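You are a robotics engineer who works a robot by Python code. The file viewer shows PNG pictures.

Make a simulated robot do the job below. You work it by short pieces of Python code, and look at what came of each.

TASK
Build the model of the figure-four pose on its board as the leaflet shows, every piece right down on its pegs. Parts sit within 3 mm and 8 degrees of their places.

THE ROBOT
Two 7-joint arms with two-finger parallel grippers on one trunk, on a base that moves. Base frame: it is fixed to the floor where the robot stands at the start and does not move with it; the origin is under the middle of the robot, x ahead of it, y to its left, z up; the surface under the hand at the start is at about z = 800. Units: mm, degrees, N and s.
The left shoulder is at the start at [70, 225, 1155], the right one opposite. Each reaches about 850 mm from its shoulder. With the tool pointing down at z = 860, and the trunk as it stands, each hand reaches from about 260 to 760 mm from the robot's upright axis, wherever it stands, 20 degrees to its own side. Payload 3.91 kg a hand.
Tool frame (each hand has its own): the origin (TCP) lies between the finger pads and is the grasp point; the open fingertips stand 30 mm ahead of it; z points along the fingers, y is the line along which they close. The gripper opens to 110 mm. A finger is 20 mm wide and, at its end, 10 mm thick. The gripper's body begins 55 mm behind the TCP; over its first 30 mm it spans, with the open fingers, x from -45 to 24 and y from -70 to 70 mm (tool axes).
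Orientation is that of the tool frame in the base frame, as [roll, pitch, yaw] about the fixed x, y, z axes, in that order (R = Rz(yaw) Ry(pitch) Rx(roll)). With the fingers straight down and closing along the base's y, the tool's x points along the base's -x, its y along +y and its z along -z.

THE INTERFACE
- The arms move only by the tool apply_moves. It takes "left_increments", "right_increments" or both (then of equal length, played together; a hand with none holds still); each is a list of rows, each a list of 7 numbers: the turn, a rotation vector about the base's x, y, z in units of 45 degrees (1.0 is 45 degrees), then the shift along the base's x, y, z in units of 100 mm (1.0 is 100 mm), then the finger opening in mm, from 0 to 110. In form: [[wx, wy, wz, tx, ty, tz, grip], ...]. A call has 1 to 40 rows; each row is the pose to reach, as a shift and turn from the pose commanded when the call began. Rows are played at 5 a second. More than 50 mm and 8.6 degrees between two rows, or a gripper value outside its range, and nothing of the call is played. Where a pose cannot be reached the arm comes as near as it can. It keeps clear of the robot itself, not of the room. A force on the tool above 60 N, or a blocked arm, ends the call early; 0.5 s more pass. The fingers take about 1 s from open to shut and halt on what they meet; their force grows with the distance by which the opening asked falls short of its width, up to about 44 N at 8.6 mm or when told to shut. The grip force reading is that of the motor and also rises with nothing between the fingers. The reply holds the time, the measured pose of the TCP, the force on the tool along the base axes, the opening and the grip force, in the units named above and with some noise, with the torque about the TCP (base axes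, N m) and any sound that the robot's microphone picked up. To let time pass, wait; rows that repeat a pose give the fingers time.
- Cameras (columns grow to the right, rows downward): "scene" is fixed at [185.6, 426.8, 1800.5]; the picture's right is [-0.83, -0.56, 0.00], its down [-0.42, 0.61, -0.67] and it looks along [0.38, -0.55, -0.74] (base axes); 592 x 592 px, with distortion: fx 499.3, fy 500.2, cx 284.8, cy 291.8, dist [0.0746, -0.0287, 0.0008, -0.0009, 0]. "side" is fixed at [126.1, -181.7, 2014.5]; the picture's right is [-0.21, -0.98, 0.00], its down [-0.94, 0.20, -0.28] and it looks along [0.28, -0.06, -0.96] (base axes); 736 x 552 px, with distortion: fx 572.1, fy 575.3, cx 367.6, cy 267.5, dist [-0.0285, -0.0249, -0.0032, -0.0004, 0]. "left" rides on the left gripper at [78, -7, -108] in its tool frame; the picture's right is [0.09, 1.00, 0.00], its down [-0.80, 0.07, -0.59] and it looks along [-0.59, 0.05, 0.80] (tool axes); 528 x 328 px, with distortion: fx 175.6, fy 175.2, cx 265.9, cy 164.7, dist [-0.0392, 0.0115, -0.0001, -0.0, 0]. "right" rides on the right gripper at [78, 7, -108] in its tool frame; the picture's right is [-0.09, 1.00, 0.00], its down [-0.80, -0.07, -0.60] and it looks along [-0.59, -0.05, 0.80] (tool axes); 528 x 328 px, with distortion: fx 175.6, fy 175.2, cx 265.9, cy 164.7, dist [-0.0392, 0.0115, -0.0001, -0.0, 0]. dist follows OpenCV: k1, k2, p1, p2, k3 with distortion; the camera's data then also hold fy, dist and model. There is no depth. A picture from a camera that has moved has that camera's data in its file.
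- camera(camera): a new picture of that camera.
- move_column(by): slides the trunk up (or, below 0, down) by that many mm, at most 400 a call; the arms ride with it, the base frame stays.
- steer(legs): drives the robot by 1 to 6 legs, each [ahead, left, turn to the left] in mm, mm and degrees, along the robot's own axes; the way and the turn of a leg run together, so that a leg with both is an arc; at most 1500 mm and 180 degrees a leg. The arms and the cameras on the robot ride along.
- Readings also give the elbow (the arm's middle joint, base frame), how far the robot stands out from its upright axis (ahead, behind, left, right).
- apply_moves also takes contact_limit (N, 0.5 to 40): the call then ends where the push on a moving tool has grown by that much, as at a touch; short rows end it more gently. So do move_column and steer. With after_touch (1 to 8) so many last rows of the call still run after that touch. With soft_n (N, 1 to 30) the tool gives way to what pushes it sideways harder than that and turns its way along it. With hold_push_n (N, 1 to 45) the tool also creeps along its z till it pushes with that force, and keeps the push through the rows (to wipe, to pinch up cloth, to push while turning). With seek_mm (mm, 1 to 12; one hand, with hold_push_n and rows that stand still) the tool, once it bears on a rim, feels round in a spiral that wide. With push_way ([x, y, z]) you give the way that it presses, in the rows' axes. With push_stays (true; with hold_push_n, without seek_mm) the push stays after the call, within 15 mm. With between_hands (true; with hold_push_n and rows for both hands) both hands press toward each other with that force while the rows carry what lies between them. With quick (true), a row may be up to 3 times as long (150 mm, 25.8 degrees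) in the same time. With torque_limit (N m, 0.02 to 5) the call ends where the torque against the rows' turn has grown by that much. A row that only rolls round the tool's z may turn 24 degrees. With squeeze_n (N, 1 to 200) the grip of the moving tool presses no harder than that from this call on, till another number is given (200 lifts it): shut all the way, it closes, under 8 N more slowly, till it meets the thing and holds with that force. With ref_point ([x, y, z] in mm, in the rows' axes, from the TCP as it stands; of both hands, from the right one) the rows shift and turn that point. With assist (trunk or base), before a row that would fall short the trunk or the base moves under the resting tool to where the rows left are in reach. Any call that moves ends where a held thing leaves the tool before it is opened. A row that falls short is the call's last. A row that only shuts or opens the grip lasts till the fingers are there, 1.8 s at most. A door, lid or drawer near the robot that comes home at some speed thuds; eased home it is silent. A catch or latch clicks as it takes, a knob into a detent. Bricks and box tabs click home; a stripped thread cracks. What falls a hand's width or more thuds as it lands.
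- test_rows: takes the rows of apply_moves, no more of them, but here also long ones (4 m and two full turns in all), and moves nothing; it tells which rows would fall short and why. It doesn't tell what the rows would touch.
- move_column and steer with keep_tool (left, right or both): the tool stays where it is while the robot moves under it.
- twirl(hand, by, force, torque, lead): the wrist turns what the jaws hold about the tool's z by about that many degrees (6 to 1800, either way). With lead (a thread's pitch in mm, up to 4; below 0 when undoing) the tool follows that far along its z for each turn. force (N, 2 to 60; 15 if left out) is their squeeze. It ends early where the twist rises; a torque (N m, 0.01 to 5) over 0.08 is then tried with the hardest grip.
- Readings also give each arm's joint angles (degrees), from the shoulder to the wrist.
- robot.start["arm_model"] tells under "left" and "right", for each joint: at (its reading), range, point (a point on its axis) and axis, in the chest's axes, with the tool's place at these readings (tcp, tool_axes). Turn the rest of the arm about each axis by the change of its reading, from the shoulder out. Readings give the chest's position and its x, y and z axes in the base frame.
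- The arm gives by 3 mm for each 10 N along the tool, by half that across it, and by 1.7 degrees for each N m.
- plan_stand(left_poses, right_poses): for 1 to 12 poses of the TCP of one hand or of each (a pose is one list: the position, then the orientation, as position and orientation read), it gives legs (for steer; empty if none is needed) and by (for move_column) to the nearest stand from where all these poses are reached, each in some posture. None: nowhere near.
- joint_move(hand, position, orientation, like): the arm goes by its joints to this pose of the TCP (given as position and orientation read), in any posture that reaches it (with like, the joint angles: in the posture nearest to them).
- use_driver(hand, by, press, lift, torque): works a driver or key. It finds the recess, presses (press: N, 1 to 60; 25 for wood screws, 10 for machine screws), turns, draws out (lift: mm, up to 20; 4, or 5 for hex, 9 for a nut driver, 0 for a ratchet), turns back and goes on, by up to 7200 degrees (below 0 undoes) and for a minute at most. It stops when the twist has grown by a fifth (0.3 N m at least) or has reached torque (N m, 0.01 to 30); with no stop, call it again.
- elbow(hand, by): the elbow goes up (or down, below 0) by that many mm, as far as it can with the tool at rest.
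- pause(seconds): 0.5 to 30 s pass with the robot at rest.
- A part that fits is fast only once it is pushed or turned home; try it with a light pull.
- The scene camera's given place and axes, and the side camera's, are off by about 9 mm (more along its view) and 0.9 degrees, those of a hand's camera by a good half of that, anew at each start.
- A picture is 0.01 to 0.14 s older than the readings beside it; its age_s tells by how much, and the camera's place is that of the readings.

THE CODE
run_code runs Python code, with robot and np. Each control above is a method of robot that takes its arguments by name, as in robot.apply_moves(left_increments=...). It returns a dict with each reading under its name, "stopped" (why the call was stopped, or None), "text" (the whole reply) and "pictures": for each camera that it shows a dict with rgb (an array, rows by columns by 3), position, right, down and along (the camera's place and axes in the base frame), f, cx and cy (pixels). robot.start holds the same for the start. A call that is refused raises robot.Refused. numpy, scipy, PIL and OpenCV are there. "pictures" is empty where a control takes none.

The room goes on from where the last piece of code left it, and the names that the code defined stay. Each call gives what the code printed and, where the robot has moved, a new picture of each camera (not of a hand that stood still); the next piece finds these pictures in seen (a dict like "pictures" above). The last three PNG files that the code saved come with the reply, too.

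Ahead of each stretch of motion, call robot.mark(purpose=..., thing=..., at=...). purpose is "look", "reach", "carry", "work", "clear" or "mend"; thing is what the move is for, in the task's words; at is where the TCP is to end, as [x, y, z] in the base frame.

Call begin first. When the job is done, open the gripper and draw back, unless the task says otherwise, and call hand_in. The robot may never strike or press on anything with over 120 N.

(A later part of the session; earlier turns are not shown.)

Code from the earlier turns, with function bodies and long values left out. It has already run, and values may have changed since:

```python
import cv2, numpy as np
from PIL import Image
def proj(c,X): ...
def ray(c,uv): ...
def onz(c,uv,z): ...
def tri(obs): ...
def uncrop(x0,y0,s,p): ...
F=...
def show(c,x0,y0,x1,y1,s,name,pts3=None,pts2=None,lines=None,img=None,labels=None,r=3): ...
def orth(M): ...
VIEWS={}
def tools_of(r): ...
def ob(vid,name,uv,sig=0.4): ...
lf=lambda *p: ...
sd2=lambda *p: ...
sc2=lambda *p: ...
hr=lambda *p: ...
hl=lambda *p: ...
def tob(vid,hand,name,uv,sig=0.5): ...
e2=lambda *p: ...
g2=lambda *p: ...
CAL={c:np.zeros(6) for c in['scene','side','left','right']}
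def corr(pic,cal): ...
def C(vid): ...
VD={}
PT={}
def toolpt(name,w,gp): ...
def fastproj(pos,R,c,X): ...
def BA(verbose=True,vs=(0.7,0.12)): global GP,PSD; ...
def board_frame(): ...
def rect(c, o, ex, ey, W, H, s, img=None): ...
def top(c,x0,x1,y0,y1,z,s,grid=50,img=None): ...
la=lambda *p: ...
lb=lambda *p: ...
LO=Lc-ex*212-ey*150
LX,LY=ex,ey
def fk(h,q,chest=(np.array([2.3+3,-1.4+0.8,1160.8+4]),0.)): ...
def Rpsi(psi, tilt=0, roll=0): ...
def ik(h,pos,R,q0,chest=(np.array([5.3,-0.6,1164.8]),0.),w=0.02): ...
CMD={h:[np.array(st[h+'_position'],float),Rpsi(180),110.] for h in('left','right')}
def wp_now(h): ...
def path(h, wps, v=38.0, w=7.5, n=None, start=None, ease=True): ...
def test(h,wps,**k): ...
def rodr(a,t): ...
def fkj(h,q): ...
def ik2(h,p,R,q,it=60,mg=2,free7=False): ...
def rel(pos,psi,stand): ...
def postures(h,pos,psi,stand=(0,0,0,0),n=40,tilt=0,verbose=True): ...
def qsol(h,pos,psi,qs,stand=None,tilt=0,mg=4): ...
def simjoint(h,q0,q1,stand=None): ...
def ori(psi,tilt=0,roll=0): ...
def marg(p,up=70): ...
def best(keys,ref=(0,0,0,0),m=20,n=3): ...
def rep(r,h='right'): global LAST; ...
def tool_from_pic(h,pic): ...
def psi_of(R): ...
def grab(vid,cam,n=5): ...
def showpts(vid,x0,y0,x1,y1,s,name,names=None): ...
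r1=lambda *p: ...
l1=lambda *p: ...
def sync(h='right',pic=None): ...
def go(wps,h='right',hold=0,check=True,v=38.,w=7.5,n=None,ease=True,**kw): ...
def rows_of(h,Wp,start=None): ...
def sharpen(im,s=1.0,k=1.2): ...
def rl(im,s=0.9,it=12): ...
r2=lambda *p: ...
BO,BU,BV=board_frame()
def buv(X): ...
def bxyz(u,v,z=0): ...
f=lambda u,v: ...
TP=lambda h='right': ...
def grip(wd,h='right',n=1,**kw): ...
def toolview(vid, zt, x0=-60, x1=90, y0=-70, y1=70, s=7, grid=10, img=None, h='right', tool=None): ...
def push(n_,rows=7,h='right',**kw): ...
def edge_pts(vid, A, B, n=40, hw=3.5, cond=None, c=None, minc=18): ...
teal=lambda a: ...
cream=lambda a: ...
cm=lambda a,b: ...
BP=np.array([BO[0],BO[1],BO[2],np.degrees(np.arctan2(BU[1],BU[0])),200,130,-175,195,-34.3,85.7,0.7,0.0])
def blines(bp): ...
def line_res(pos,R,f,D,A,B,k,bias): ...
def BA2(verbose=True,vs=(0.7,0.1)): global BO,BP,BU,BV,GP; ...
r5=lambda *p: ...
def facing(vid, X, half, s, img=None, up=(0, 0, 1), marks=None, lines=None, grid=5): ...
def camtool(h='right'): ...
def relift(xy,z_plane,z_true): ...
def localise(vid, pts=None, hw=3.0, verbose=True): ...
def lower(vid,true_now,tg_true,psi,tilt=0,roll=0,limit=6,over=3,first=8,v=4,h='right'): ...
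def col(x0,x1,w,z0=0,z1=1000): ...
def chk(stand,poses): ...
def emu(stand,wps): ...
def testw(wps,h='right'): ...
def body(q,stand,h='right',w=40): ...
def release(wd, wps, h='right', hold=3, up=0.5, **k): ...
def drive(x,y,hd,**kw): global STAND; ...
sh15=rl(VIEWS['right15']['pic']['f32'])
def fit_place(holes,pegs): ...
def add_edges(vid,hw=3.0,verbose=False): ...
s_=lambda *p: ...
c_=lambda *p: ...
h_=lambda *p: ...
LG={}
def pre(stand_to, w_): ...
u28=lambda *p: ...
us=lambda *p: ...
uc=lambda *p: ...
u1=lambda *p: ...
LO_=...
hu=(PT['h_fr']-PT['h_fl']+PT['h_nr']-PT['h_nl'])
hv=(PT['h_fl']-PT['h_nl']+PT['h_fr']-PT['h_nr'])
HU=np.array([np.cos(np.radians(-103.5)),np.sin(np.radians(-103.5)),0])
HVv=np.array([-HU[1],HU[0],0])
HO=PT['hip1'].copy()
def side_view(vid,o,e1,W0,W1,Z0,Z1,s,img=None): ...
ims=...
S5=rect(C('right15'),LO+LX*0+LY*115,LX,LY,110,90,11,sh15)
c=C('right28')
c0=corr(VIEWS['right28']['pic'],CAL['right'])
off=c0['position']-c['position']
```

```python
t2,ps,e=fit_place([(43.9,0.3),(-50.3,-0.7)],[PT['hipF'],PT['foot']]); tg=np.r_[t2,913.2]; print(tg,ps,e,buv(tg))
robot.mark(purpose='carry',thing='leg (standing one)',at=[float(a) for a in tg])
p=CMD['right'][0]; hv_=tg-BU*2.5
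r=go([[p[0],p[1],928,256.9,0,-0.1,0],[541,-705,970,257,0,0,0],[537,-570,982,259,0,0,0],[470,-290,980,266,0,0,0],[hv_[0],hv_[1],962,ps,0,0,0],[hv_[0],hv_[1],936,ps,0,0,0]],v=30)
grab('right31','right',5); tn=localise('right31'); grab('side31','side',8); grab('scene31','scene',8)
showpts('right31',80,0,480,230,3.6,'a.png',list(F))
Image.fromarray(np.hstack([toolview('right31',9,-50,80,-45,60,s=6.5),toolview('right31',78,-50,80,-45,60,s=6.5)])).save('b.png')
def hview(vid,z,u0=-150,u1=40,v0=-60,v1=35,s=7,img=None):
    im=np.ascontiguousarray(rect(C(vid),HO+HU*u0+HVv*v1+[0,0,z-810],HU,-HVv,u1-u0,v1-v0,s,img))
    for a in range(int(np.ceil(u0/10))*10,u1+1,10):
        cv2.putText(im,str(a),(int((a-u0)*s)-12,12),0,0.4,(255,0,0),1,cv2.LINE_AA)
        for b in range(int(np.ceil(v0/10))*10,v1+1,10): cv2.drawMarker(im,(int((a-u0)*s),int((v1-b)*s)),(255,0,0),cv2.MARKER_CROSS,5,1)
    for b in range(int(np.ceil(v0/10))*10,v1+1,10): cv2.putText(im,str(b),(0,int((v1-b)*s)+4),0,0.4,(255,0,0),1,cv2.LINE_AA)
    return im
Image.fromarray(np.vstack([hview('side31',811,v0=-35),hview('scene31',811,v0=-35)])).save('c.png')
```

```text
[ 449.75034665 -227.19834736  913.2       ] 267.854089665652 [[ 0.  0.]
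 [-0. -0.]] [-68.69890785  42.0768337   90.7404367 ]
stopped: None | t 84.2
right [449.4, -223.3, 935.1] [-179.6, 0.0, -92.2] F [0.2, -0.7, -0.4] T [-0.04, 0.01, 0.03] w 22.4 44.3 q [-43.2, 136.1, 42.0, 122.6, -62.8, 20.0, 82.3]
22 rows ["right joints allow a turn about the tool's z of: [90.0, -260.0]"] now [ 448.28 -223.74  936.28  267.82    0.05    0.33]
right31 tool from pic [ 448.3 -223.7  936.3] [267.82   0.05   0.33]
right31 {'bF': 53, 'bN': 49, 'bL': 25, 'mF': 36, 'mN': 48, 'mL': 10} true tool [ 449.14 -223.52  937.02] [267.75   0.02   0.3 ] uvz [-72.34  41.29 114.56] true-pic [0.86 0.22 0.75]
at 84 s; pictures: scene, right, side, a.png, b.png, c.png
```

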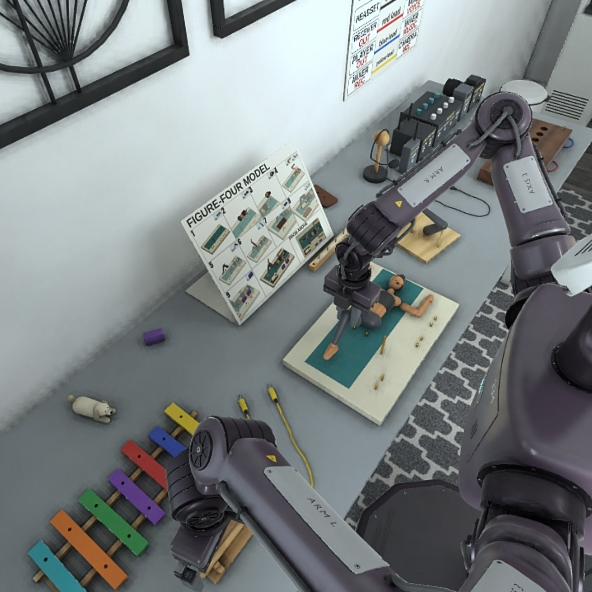

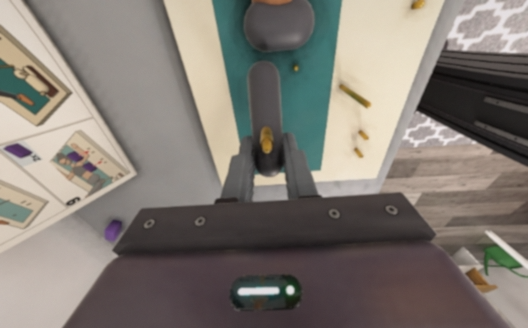

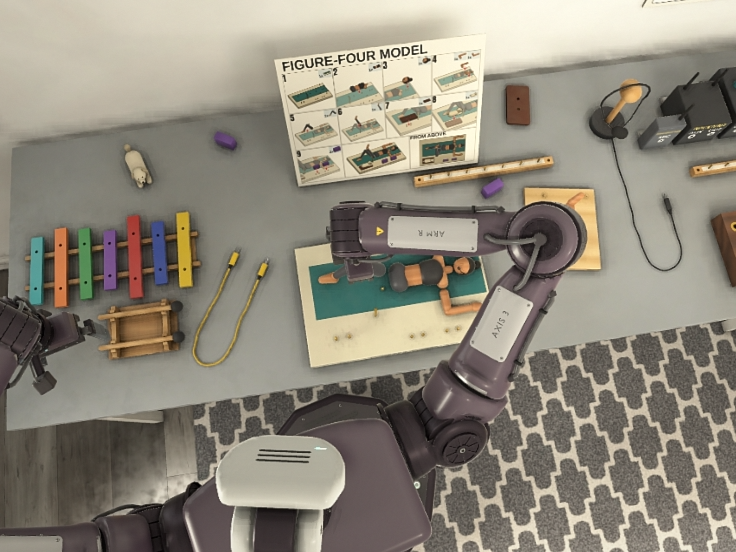

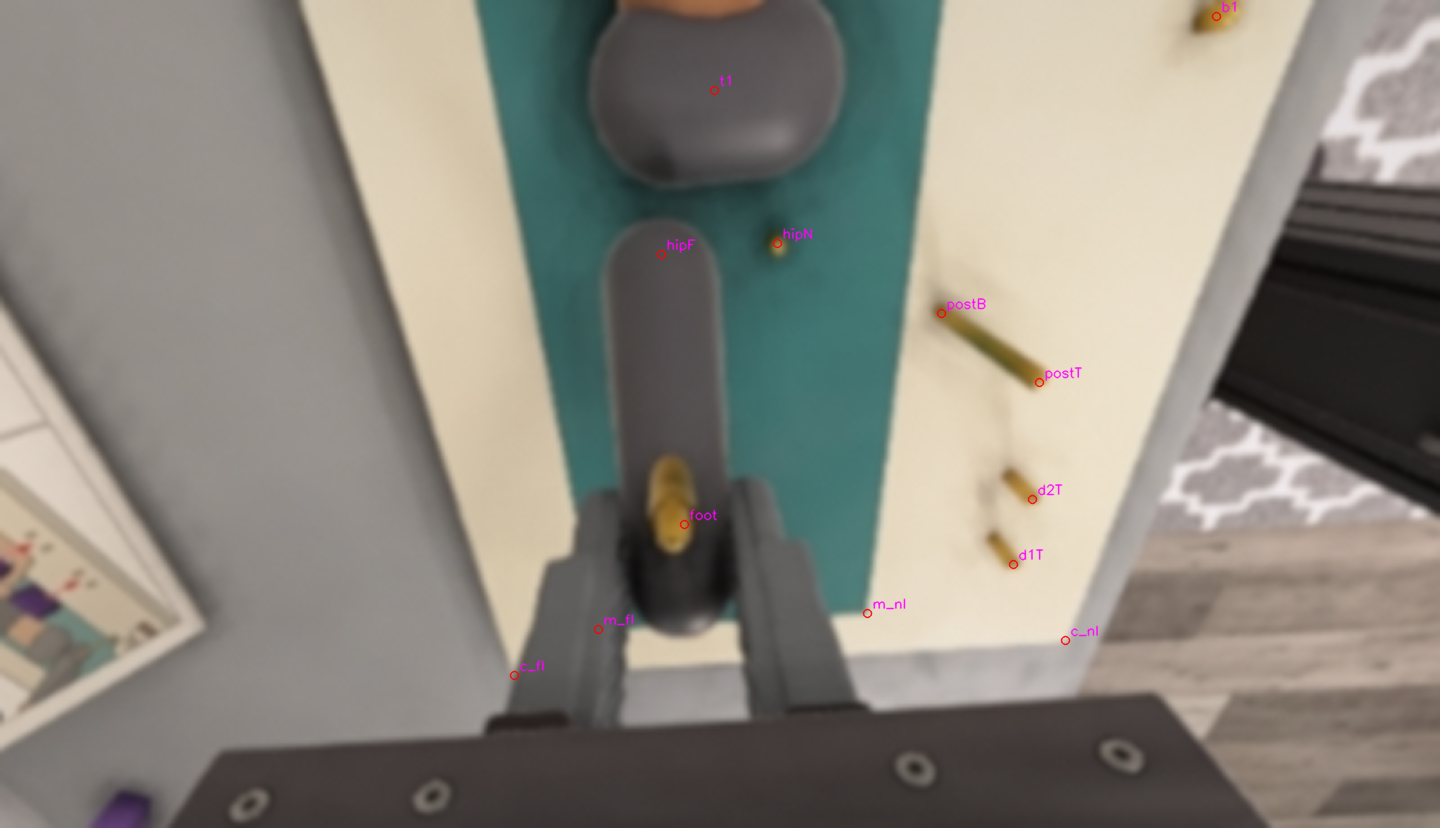

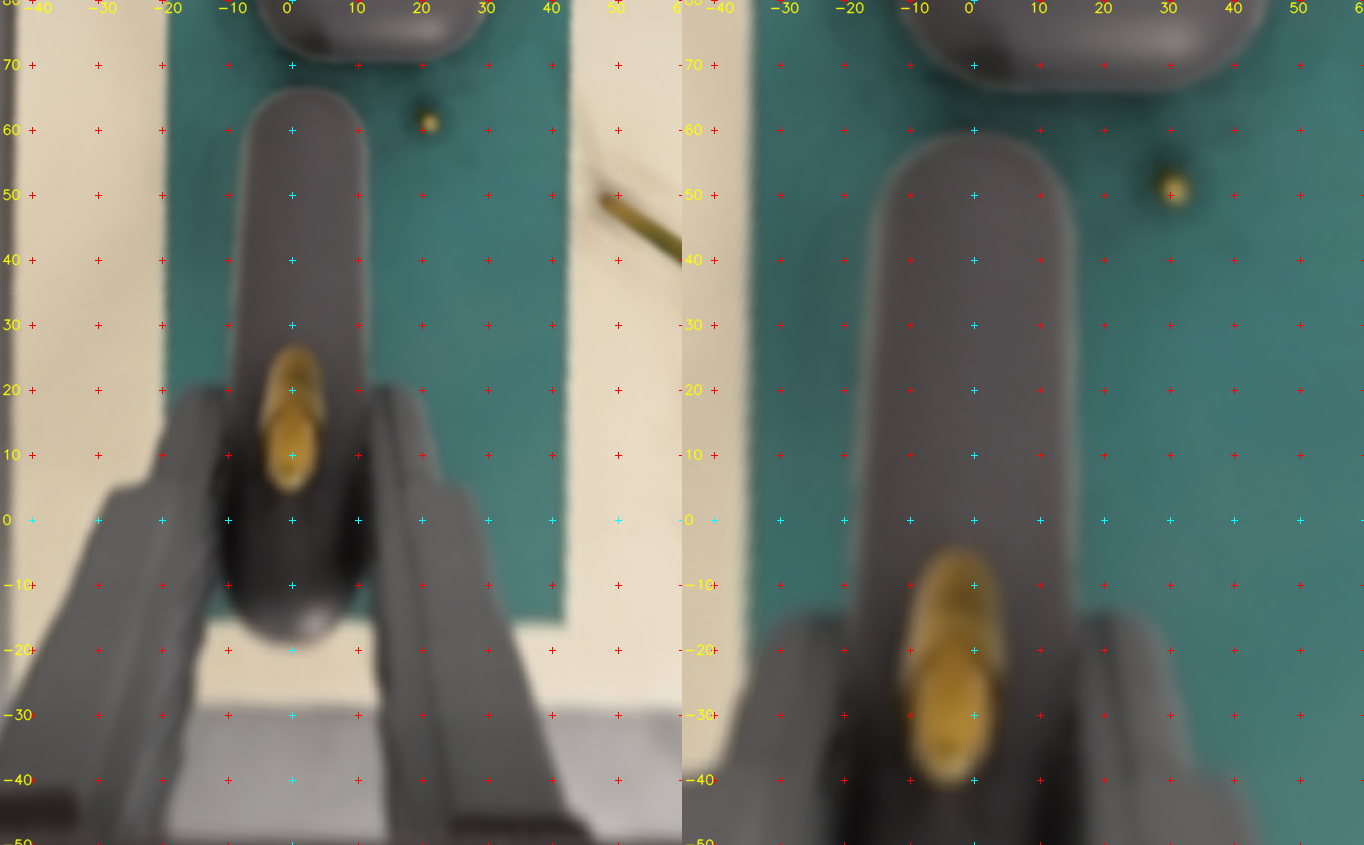

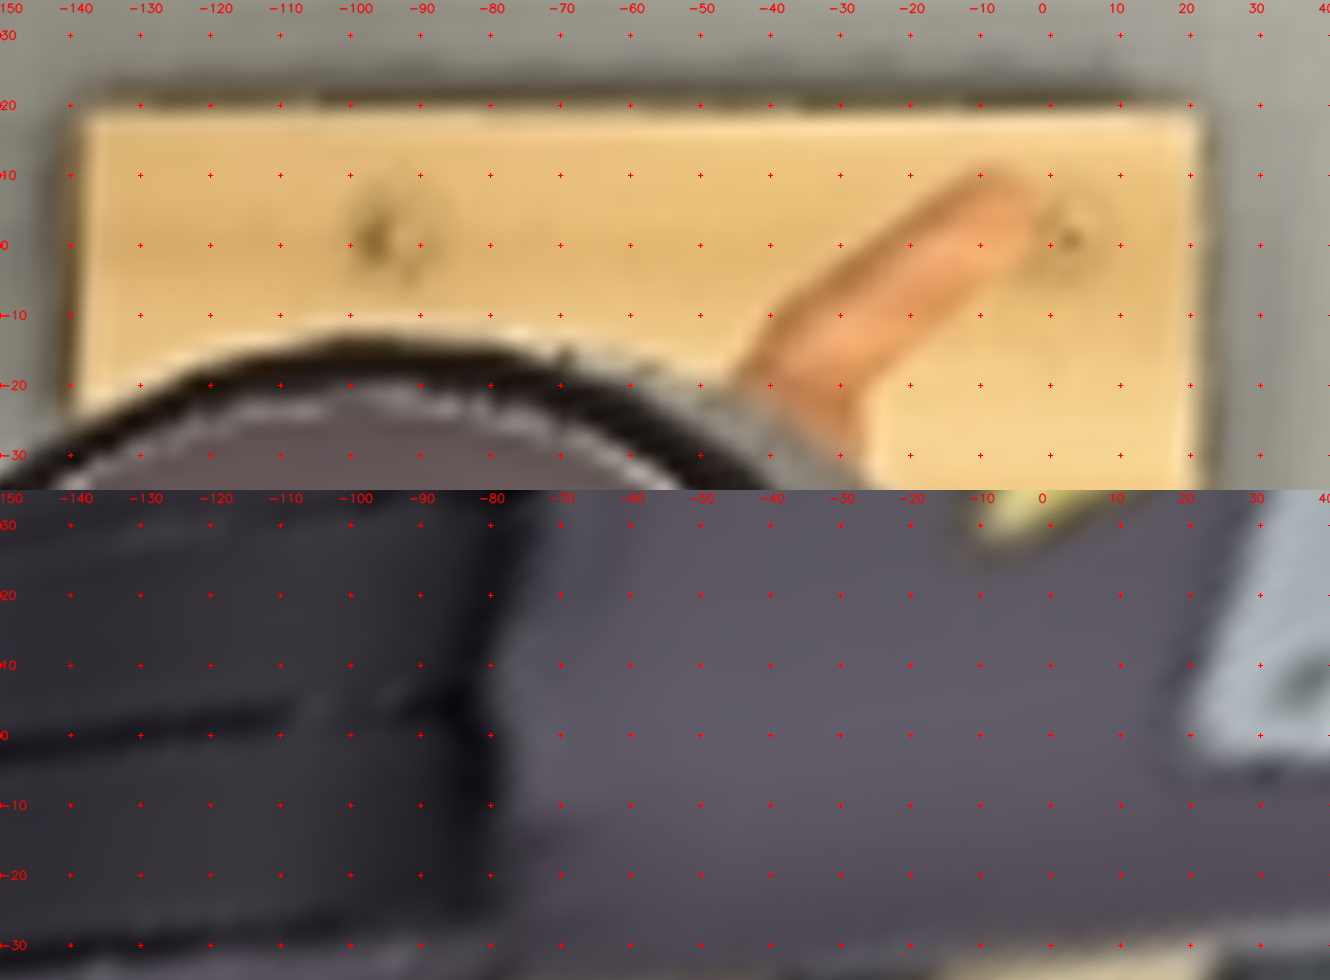

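```python
t2,ps,e=fit_place([(44.8,0.0),(-49.4,-0.6)],[PT['hipF'],PT['foot']]); tg=np.r_[t2,913.2]; print(tg,ps,buv(tg))
r=lower('right31',tn,tg,ps,0,-0.1,first=7,limit=5)
grab('right32','right',4); tn=localise('right32')
Image.fromarray(np.hstack([toolview('right32',9,-50,80,-45,60,s=6.5),toolview('right32',78,-50,80,-45,60,s=6.5)])).save('b.png')
```

```text
[ 449.67440909 -226.2935749   913.2       ] 267.61081339655647 [-69.59898706  41.95751418  90.7404367 ]
stopped: stopped in row 9 (right hand): the force on the tool changed by as much as was asked; the commanded pose now lies on the row's line, as far along as the tool got | t 86.5
right [449.7, -226.7, 912.2] [179.6, -0.1, -92.4] F [-0.1, 0.6, 0.9] T [-0.06, 0.07, -0.03] w 22.7 44.7 q [-46.4, 136.6, 40.3, 121.5, -60.5, 17.6, 81.8]
9 rows ["right joints allow a turn about the tool's z of: [90.0, -250.0]", "stopped in row 9 (right hand): the force on the tool changed by as much as was asked; the commanded pose now lies on the row's line, as far along as the tool got"] now [ 451.18 -227.22  912.6   267.7     0.11   -0.39]
right32 tool from pic [ 451.2 -227.2  912.6] [267.7    0.11  -0.39]
right32 {'bF': 53, 'bN': 49, 'bL': 24, 'mF': 35, 'mN': 48, 'mL': 22} true tool [ 450.36 -226.6   912.88] [267.67   0.02  -0.44] uvz [-69.32  42.65  90.42] true-pic [-0.82  0.62  0.28]
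at 87 s; pictures: scene, right, side, b.png
```

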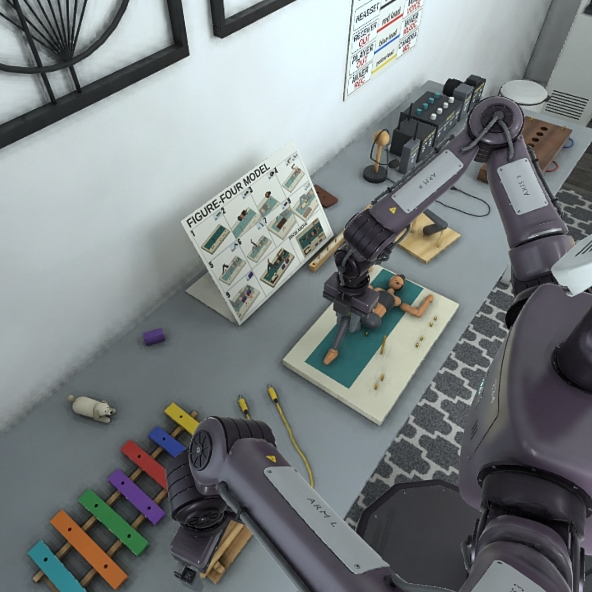

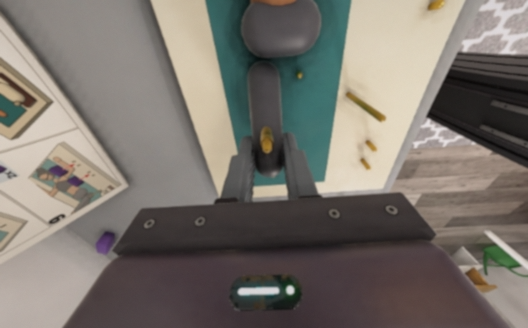

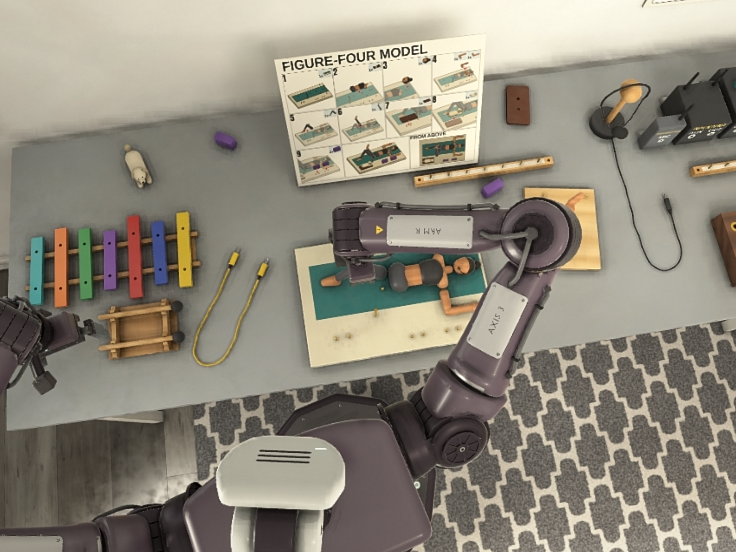

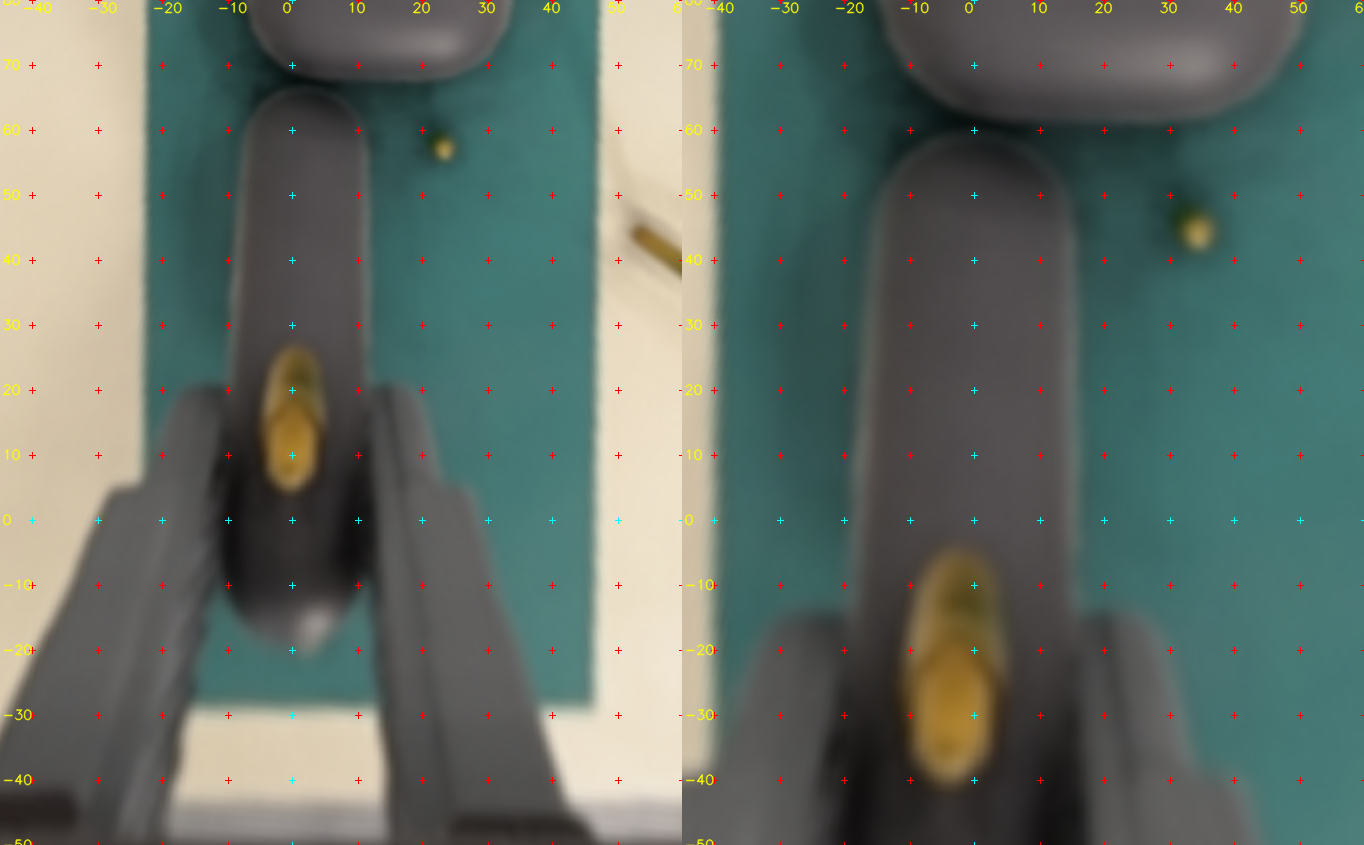

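```python
p=CMD['right'][0]
robot.mark(purpose='clear',thing='leg (standing one)',at=[float(p[0]),float(p[1]),962])
r=release(38,[[p[0]-0.5,p[1]+0.5,962,267.7,0,0,38]],v=30)
grab('right33','right',5); localise('right33')
showpts('right33',80,0,480,230,3.6,'a.png',list(F))
robot.mark(purpose='reach',thing='leg (crossed one)',at=[440.6,-676.5,915])
r=go([[447,-340,972,285,0,0,38],[441,-630,972,343,0,0,38],[440.6,-676.5,958,349.6,0,0,38]])
grab('right34','right',8); grab('side34','side',6); grab('scene34','scene',6); sh34=rl(VIEWS['right34']['pic']['f32'])
show(C('right34'),120,0,440,230,4.5,'b.png',img=sh34.astype(np.uint8),pts3=[PT[n] for n in['hip2','knee2','toe2','pa','h_fl','h_fr','h_nl','h_nr']]+[LG['pk'],LG['ank2']],labels=['hip2','knee2','toe2','pa','h_fl','h_fr','h_nl','h_nr','pk','ank2'])
```

```text
stopped: None | t 89.3
right [450.9, -226.9, 958.8] [179.9, 0.1, -92.5] F [0.7, 0.3, 0.8] T [0.05, 0.0, 0.0] w 37.6 0.0 q [-39.5, 135.7, 42.1, 122.1, -64.6, 24.1, 81.2]
7 rows now [ 450.7  -226.77  959.58  267.65   -0.2    -0.  ]
right33 tool from pic [ 450.7 -226.8  959.6] [267.65  -0.2   -0.  ]
right33 {'bF': 45, 'bN': 50, 'bL': 27, 'mF': 38, 'mN': 45, 'mL': 26} true tool [ 450.96 -226.9   960.71] [267.65  -0.24  -0.07] uvz [-69.06  43.27 138.25] true-pic [ 0.25 -0.13  1.13]
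stopped: None | t 93.3
right [440.1, -677.0, 959.1] [-179.7, -0.3, -10.7] F [0.7, 0.1, -1.5] T [-0.01, 0.01, 0.01] w 37.6 0.1 q [-2.8, 124.2, -33.6, 82.6, -56.8, 38.6, -74.2]
15 rows ["right joints allow a turn about the tool's z of: [260.0, -130.0]"] now [ 440.25 -677.26  960.06  349.47    0.2     0.26]
right34 tool from pic [ 440.3 -677.3  960.1] [349.47   0.2    0.26]
at 93 s; pictures: scene, right, side, a.png, b.png
```

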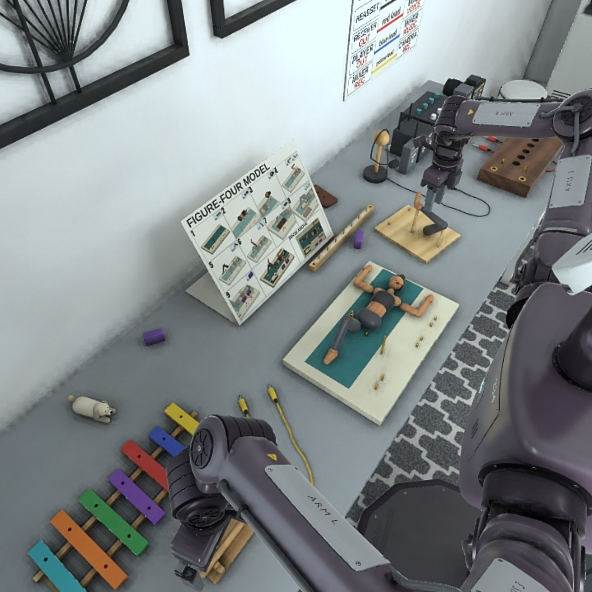

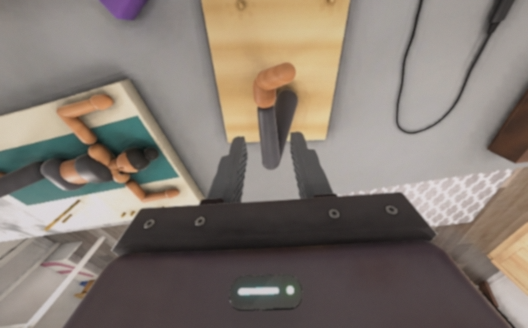

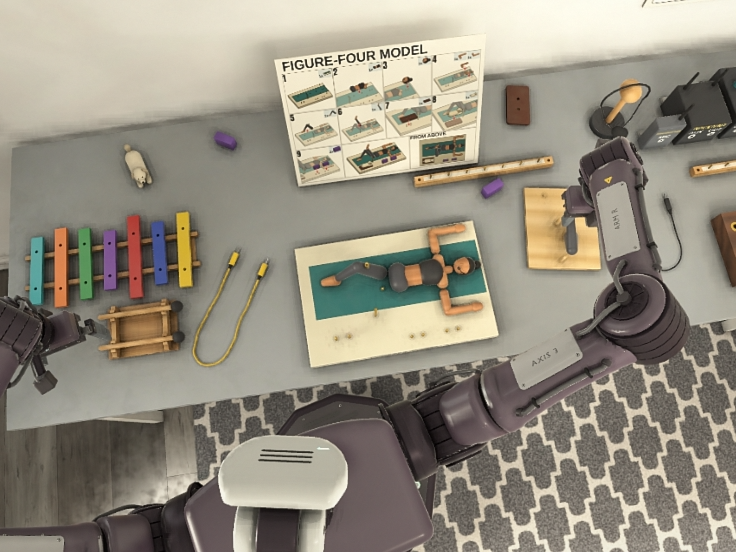

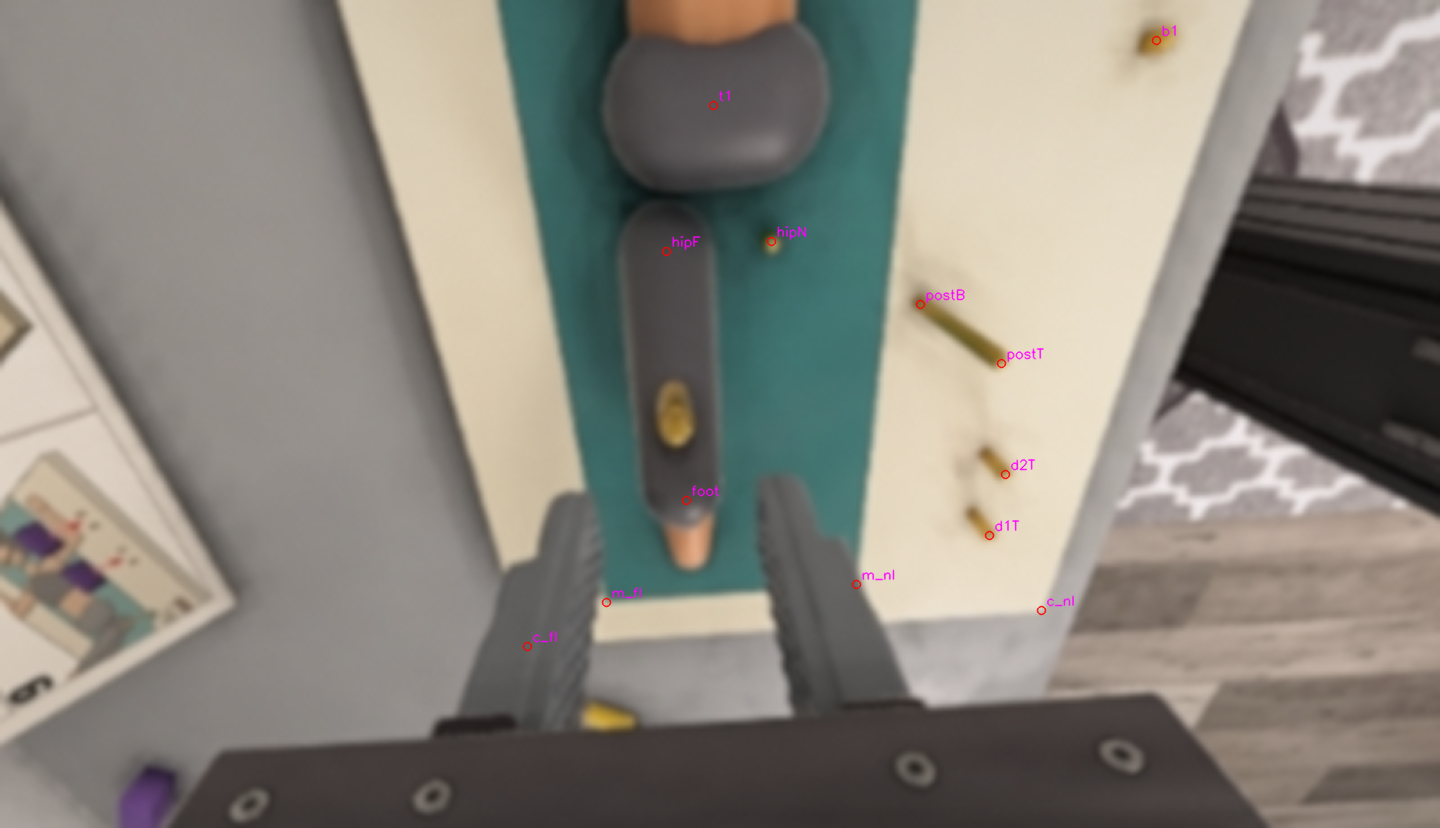

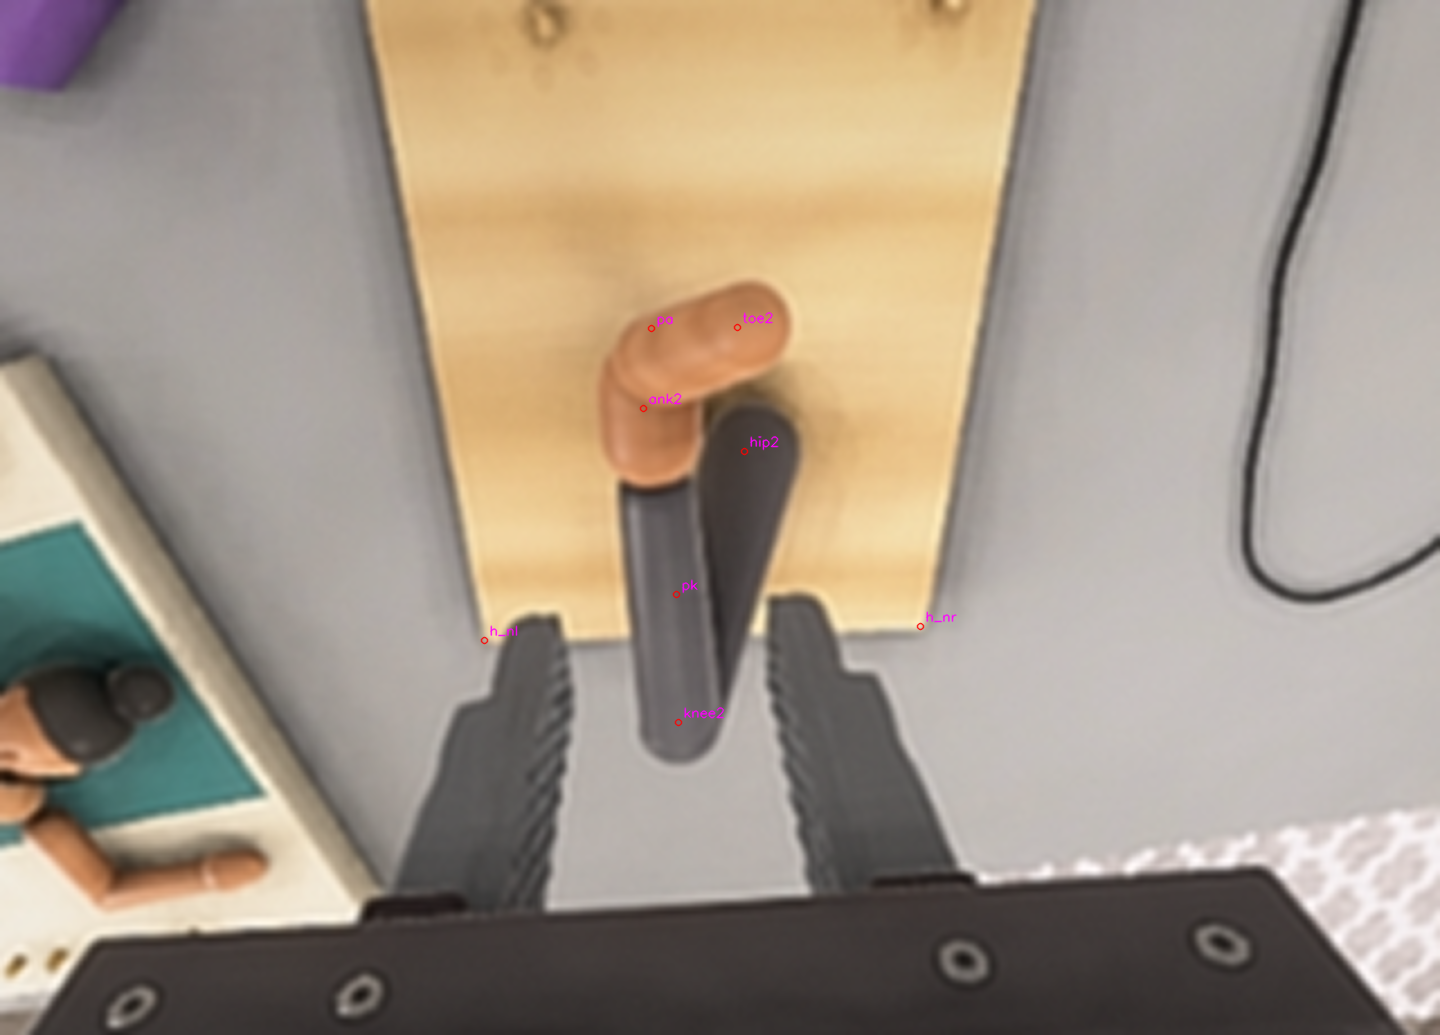

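```python
u34=lambda *p:uncrop(120,0,4.5,p)
tn=localise('right34',{'h_nl':u34(484,641),'h_nr':u34(927,628)})
c=C('right34')
def onplane(c,uv,P0,n):
    D=ray(c,uv); o=c['position']; return o+D*(((np.array(P0)-o)@n)/(D@n))[:,None]
sa=np.array([479.5,-683.7,908])-PT['knee2']; sa/=np.linalg.norm(sa); sl=np.cross([0,0,1],sa); sl/=np.linalg.norm(sl); sn=np.cross(sa,sl)
for nm,a,b in[('ankle',(600,420),(701,420)),('cuff',(618,495),(697,495)),('mid',(629,620),(713,615)),('knee',(640,720),(720,715))]:
    X=onplane(c,[u34(*a),u34(*b)],PT['knee2'],sn); print(nm,np.round(X.mean(0),1),round(np.linalg.norm(X[0]-X[1]),1),'holder uv',np.round([(X.mean(0)-HO)@HU,(X.mean(0)-HO)@HVv],1))
for nm,X in[('hip2',onz(c,[u34(748,452)],823)[0]),('hip2 BA',PT['hip2']),('pa',PT['pa']),('pk',LG['pk']),('footpeg',onz(c,[u34(545,22)],817)[0]),('hippeg',onz(c,[u34(948,0)],817)[0])]: print(nm,np.round(X,1),np.round([(X-HO)@HU,(X-HO)@HVv],1))
fs=[facing(v,bxyz(-51,42,88),22,12,None,up=(0,0,1) if v!='right33' else BU) for v in('right33','side34','scene34')]
Image.fromarray(np.hstack([f[0] for f in fs])).save('a.png')
ims=[facing(v,bxyz(-49.6,-46,62),22,12,rl(VIEWS[v]['pic']['f32']),marks=[bxyz(-49.6,-46,z) for z in(50,60,70,80)])[0] for v in('right8','right31','right32')]
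Image.fromarray(np.hstack(ims)).save('b.png')
```

```text
right34 {'bN': 6, 'mF': 53, 'mN': 41} true tool [ 440.77 -676.73  959.84] [349.34   0.26   0.31] uvz [380.74  54.7  137.38] true-pic [ 0.51  0.53 -0.22]
ankle [ 478.1 -683.8  907.7] 19.2 holder uv [-71.5 -69.5]
cuff [ 462.7 -680.8  904.4] 16.2 holder uv [-70.9 -85.3]
mid [ 431.4 -675.1  897.6] 19.8 holder uv [ -69.1 -117.1]
knee [ 398.1 -668.5  890.4] 21.5 holder uv [ -67.7 -150.9]
hip2 [ 440.7 -702.3  823. ] [ -44.8 -101.6]
hip2 BA [ 440.4 -701.8  822. ] [ -45.2 -102.1]
pa [ 479.2 -683.7  814.6] [-71.9 -68.6]
pk [ 394.7 -668.7  810.8] [ -66.8 -154.2]
footpeg [ 550.4 -677.9  817. ] [-94.2  -0.7]
hippeg [ 528.5 -769.4  817. ] [-0.  -0.6]
at 93 s; pictures: a.png, b.png
```

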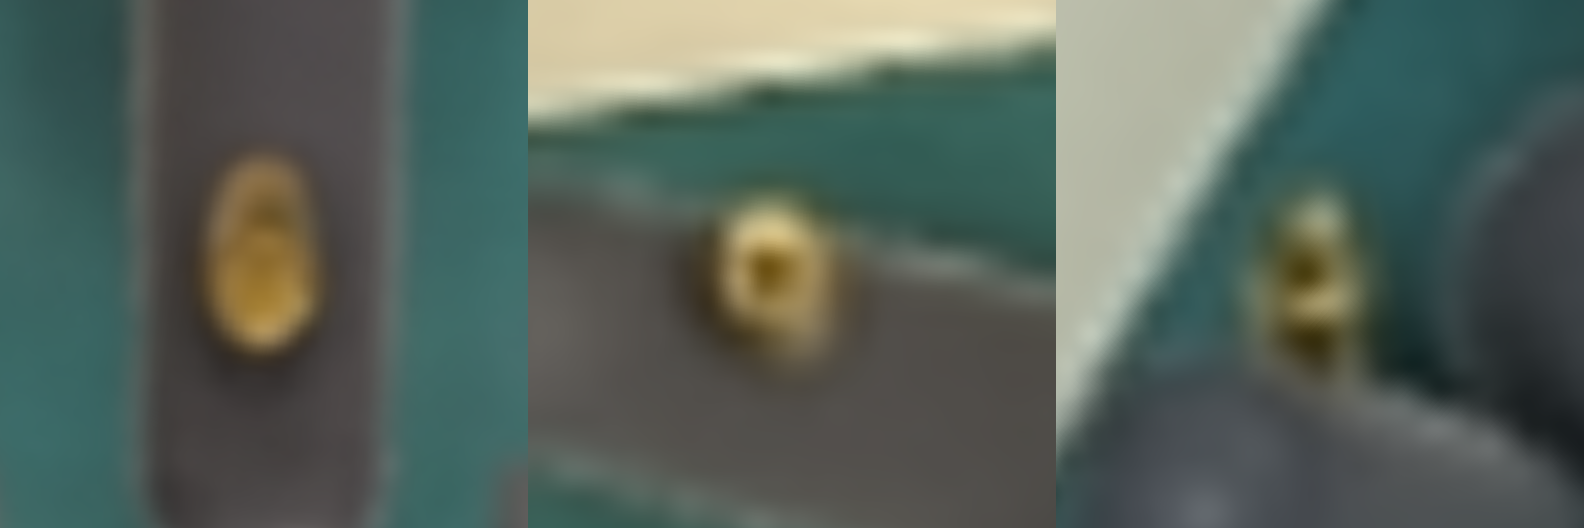

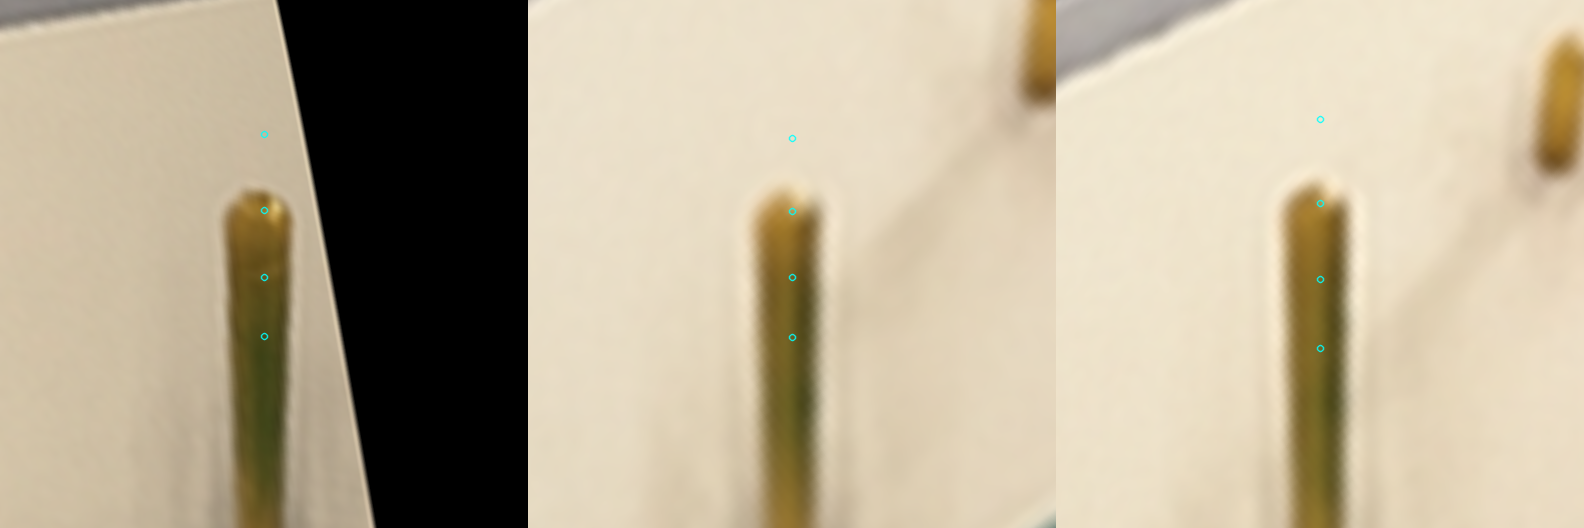

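```python
X,r_=tri([fs[0][1](262,322),fs[1][1](240,240),fs[2][1](266,215)]); PT['thigh']=X; print(np.round(buv(X),1),r_)
X,r_=tri([fs[0][1](262,268),fs[1][1](246,272),fs[2][1](252,295)]); print('collar',np.round(buv(X),1),r_)
# holder posts: axis from their side edges
ims=[]
for v in('right9','right11','right1','right0'):
    ims.append(facing(v,[394.7,-668.7,825],18,9,rl(VIEWS[v]['pic']['f32']),marks=[[394.7,-668.7,z] for z in(811,821,831,841)])[0])
ims2=[]
for v in('right28','right29','right1','scene2'):
    ims2.append(facing(v,[479.2,-683.7,835],18,9,rl(VIEWS[v]['pic']['f32']),marks=[[479.2,-683.7,z] for z in(811,821,831,841,851)])[0])
Image.fromarray(np.vstack([np.hstack(ims),np.hstack(ims2)])).save('a.png')
```

```text
[-52.7  41.6  96.5] [array([0.4, 0.1]), array([0.2, 0.1]), array([-0.2, -0. ])]
collar [-52.5  42.3  85.3] [array([-0.1,  0.1]), array([ 0., -0.]), array([0., 0.])]
at 93 s; pictures: a.png
```

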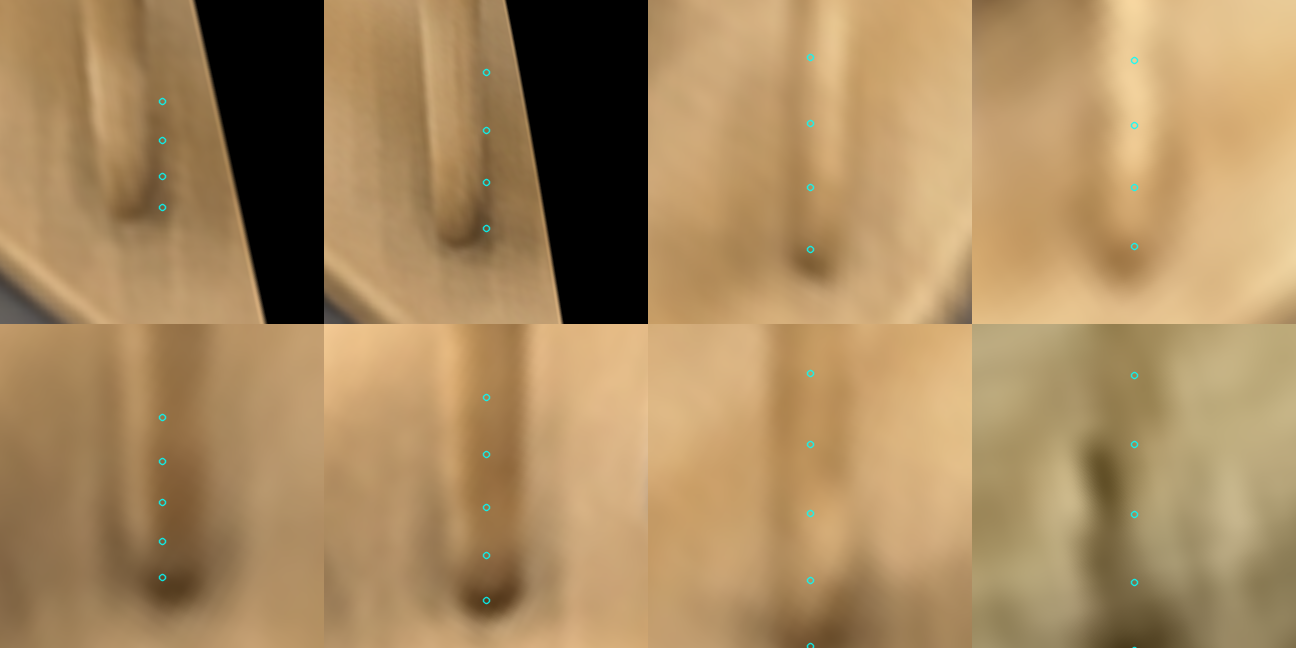

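```python
off=CMD['right'][0]-tn[0]; g=HO+HU*(-69.5)+HVv*(-110); print(g,off)
r=go([[g[0]+off[0],g[1]+off[1],940,349.3,0,0,38],[g[0]+off[0],g[1]+off[1],915,349.3,0,0,38]],v=18)
grab('right35','right',5)
Image.fromarray(np.hstack([toolview('right35',15,-60,80,-45,55,s=6.5),toolview('right35',92,-60,80,-45,55,s=6.5)])).save('a.png')
```

```text
[ 438.31317851 -676.33889023  810.        ] [-0.51418586 -0.52933804  0.22028605]
stopped: None | t 94.9
right [438.0, -675.8, 913.2] [180.0, 0.1, -10.7] F [1.0, 0.6, -0.2] T [0.03, -0.01, -0.05] w 37.6 0.0 q [-5.2, 119.6, -33.7, 82.6, -53.9, 34.0, -72.9]
5 rows ["right joints allow a turn about the tool's z of: [260.0, -150.0]"] now [ 437.88 -676.42  913.33  349.4    -0.09    0.06]
right35 tool from pic [ 437.9 -676.4  913.3] [349.4   -0.09   0.06]
at 95 s; pictures: scene, right, side, a.png
```

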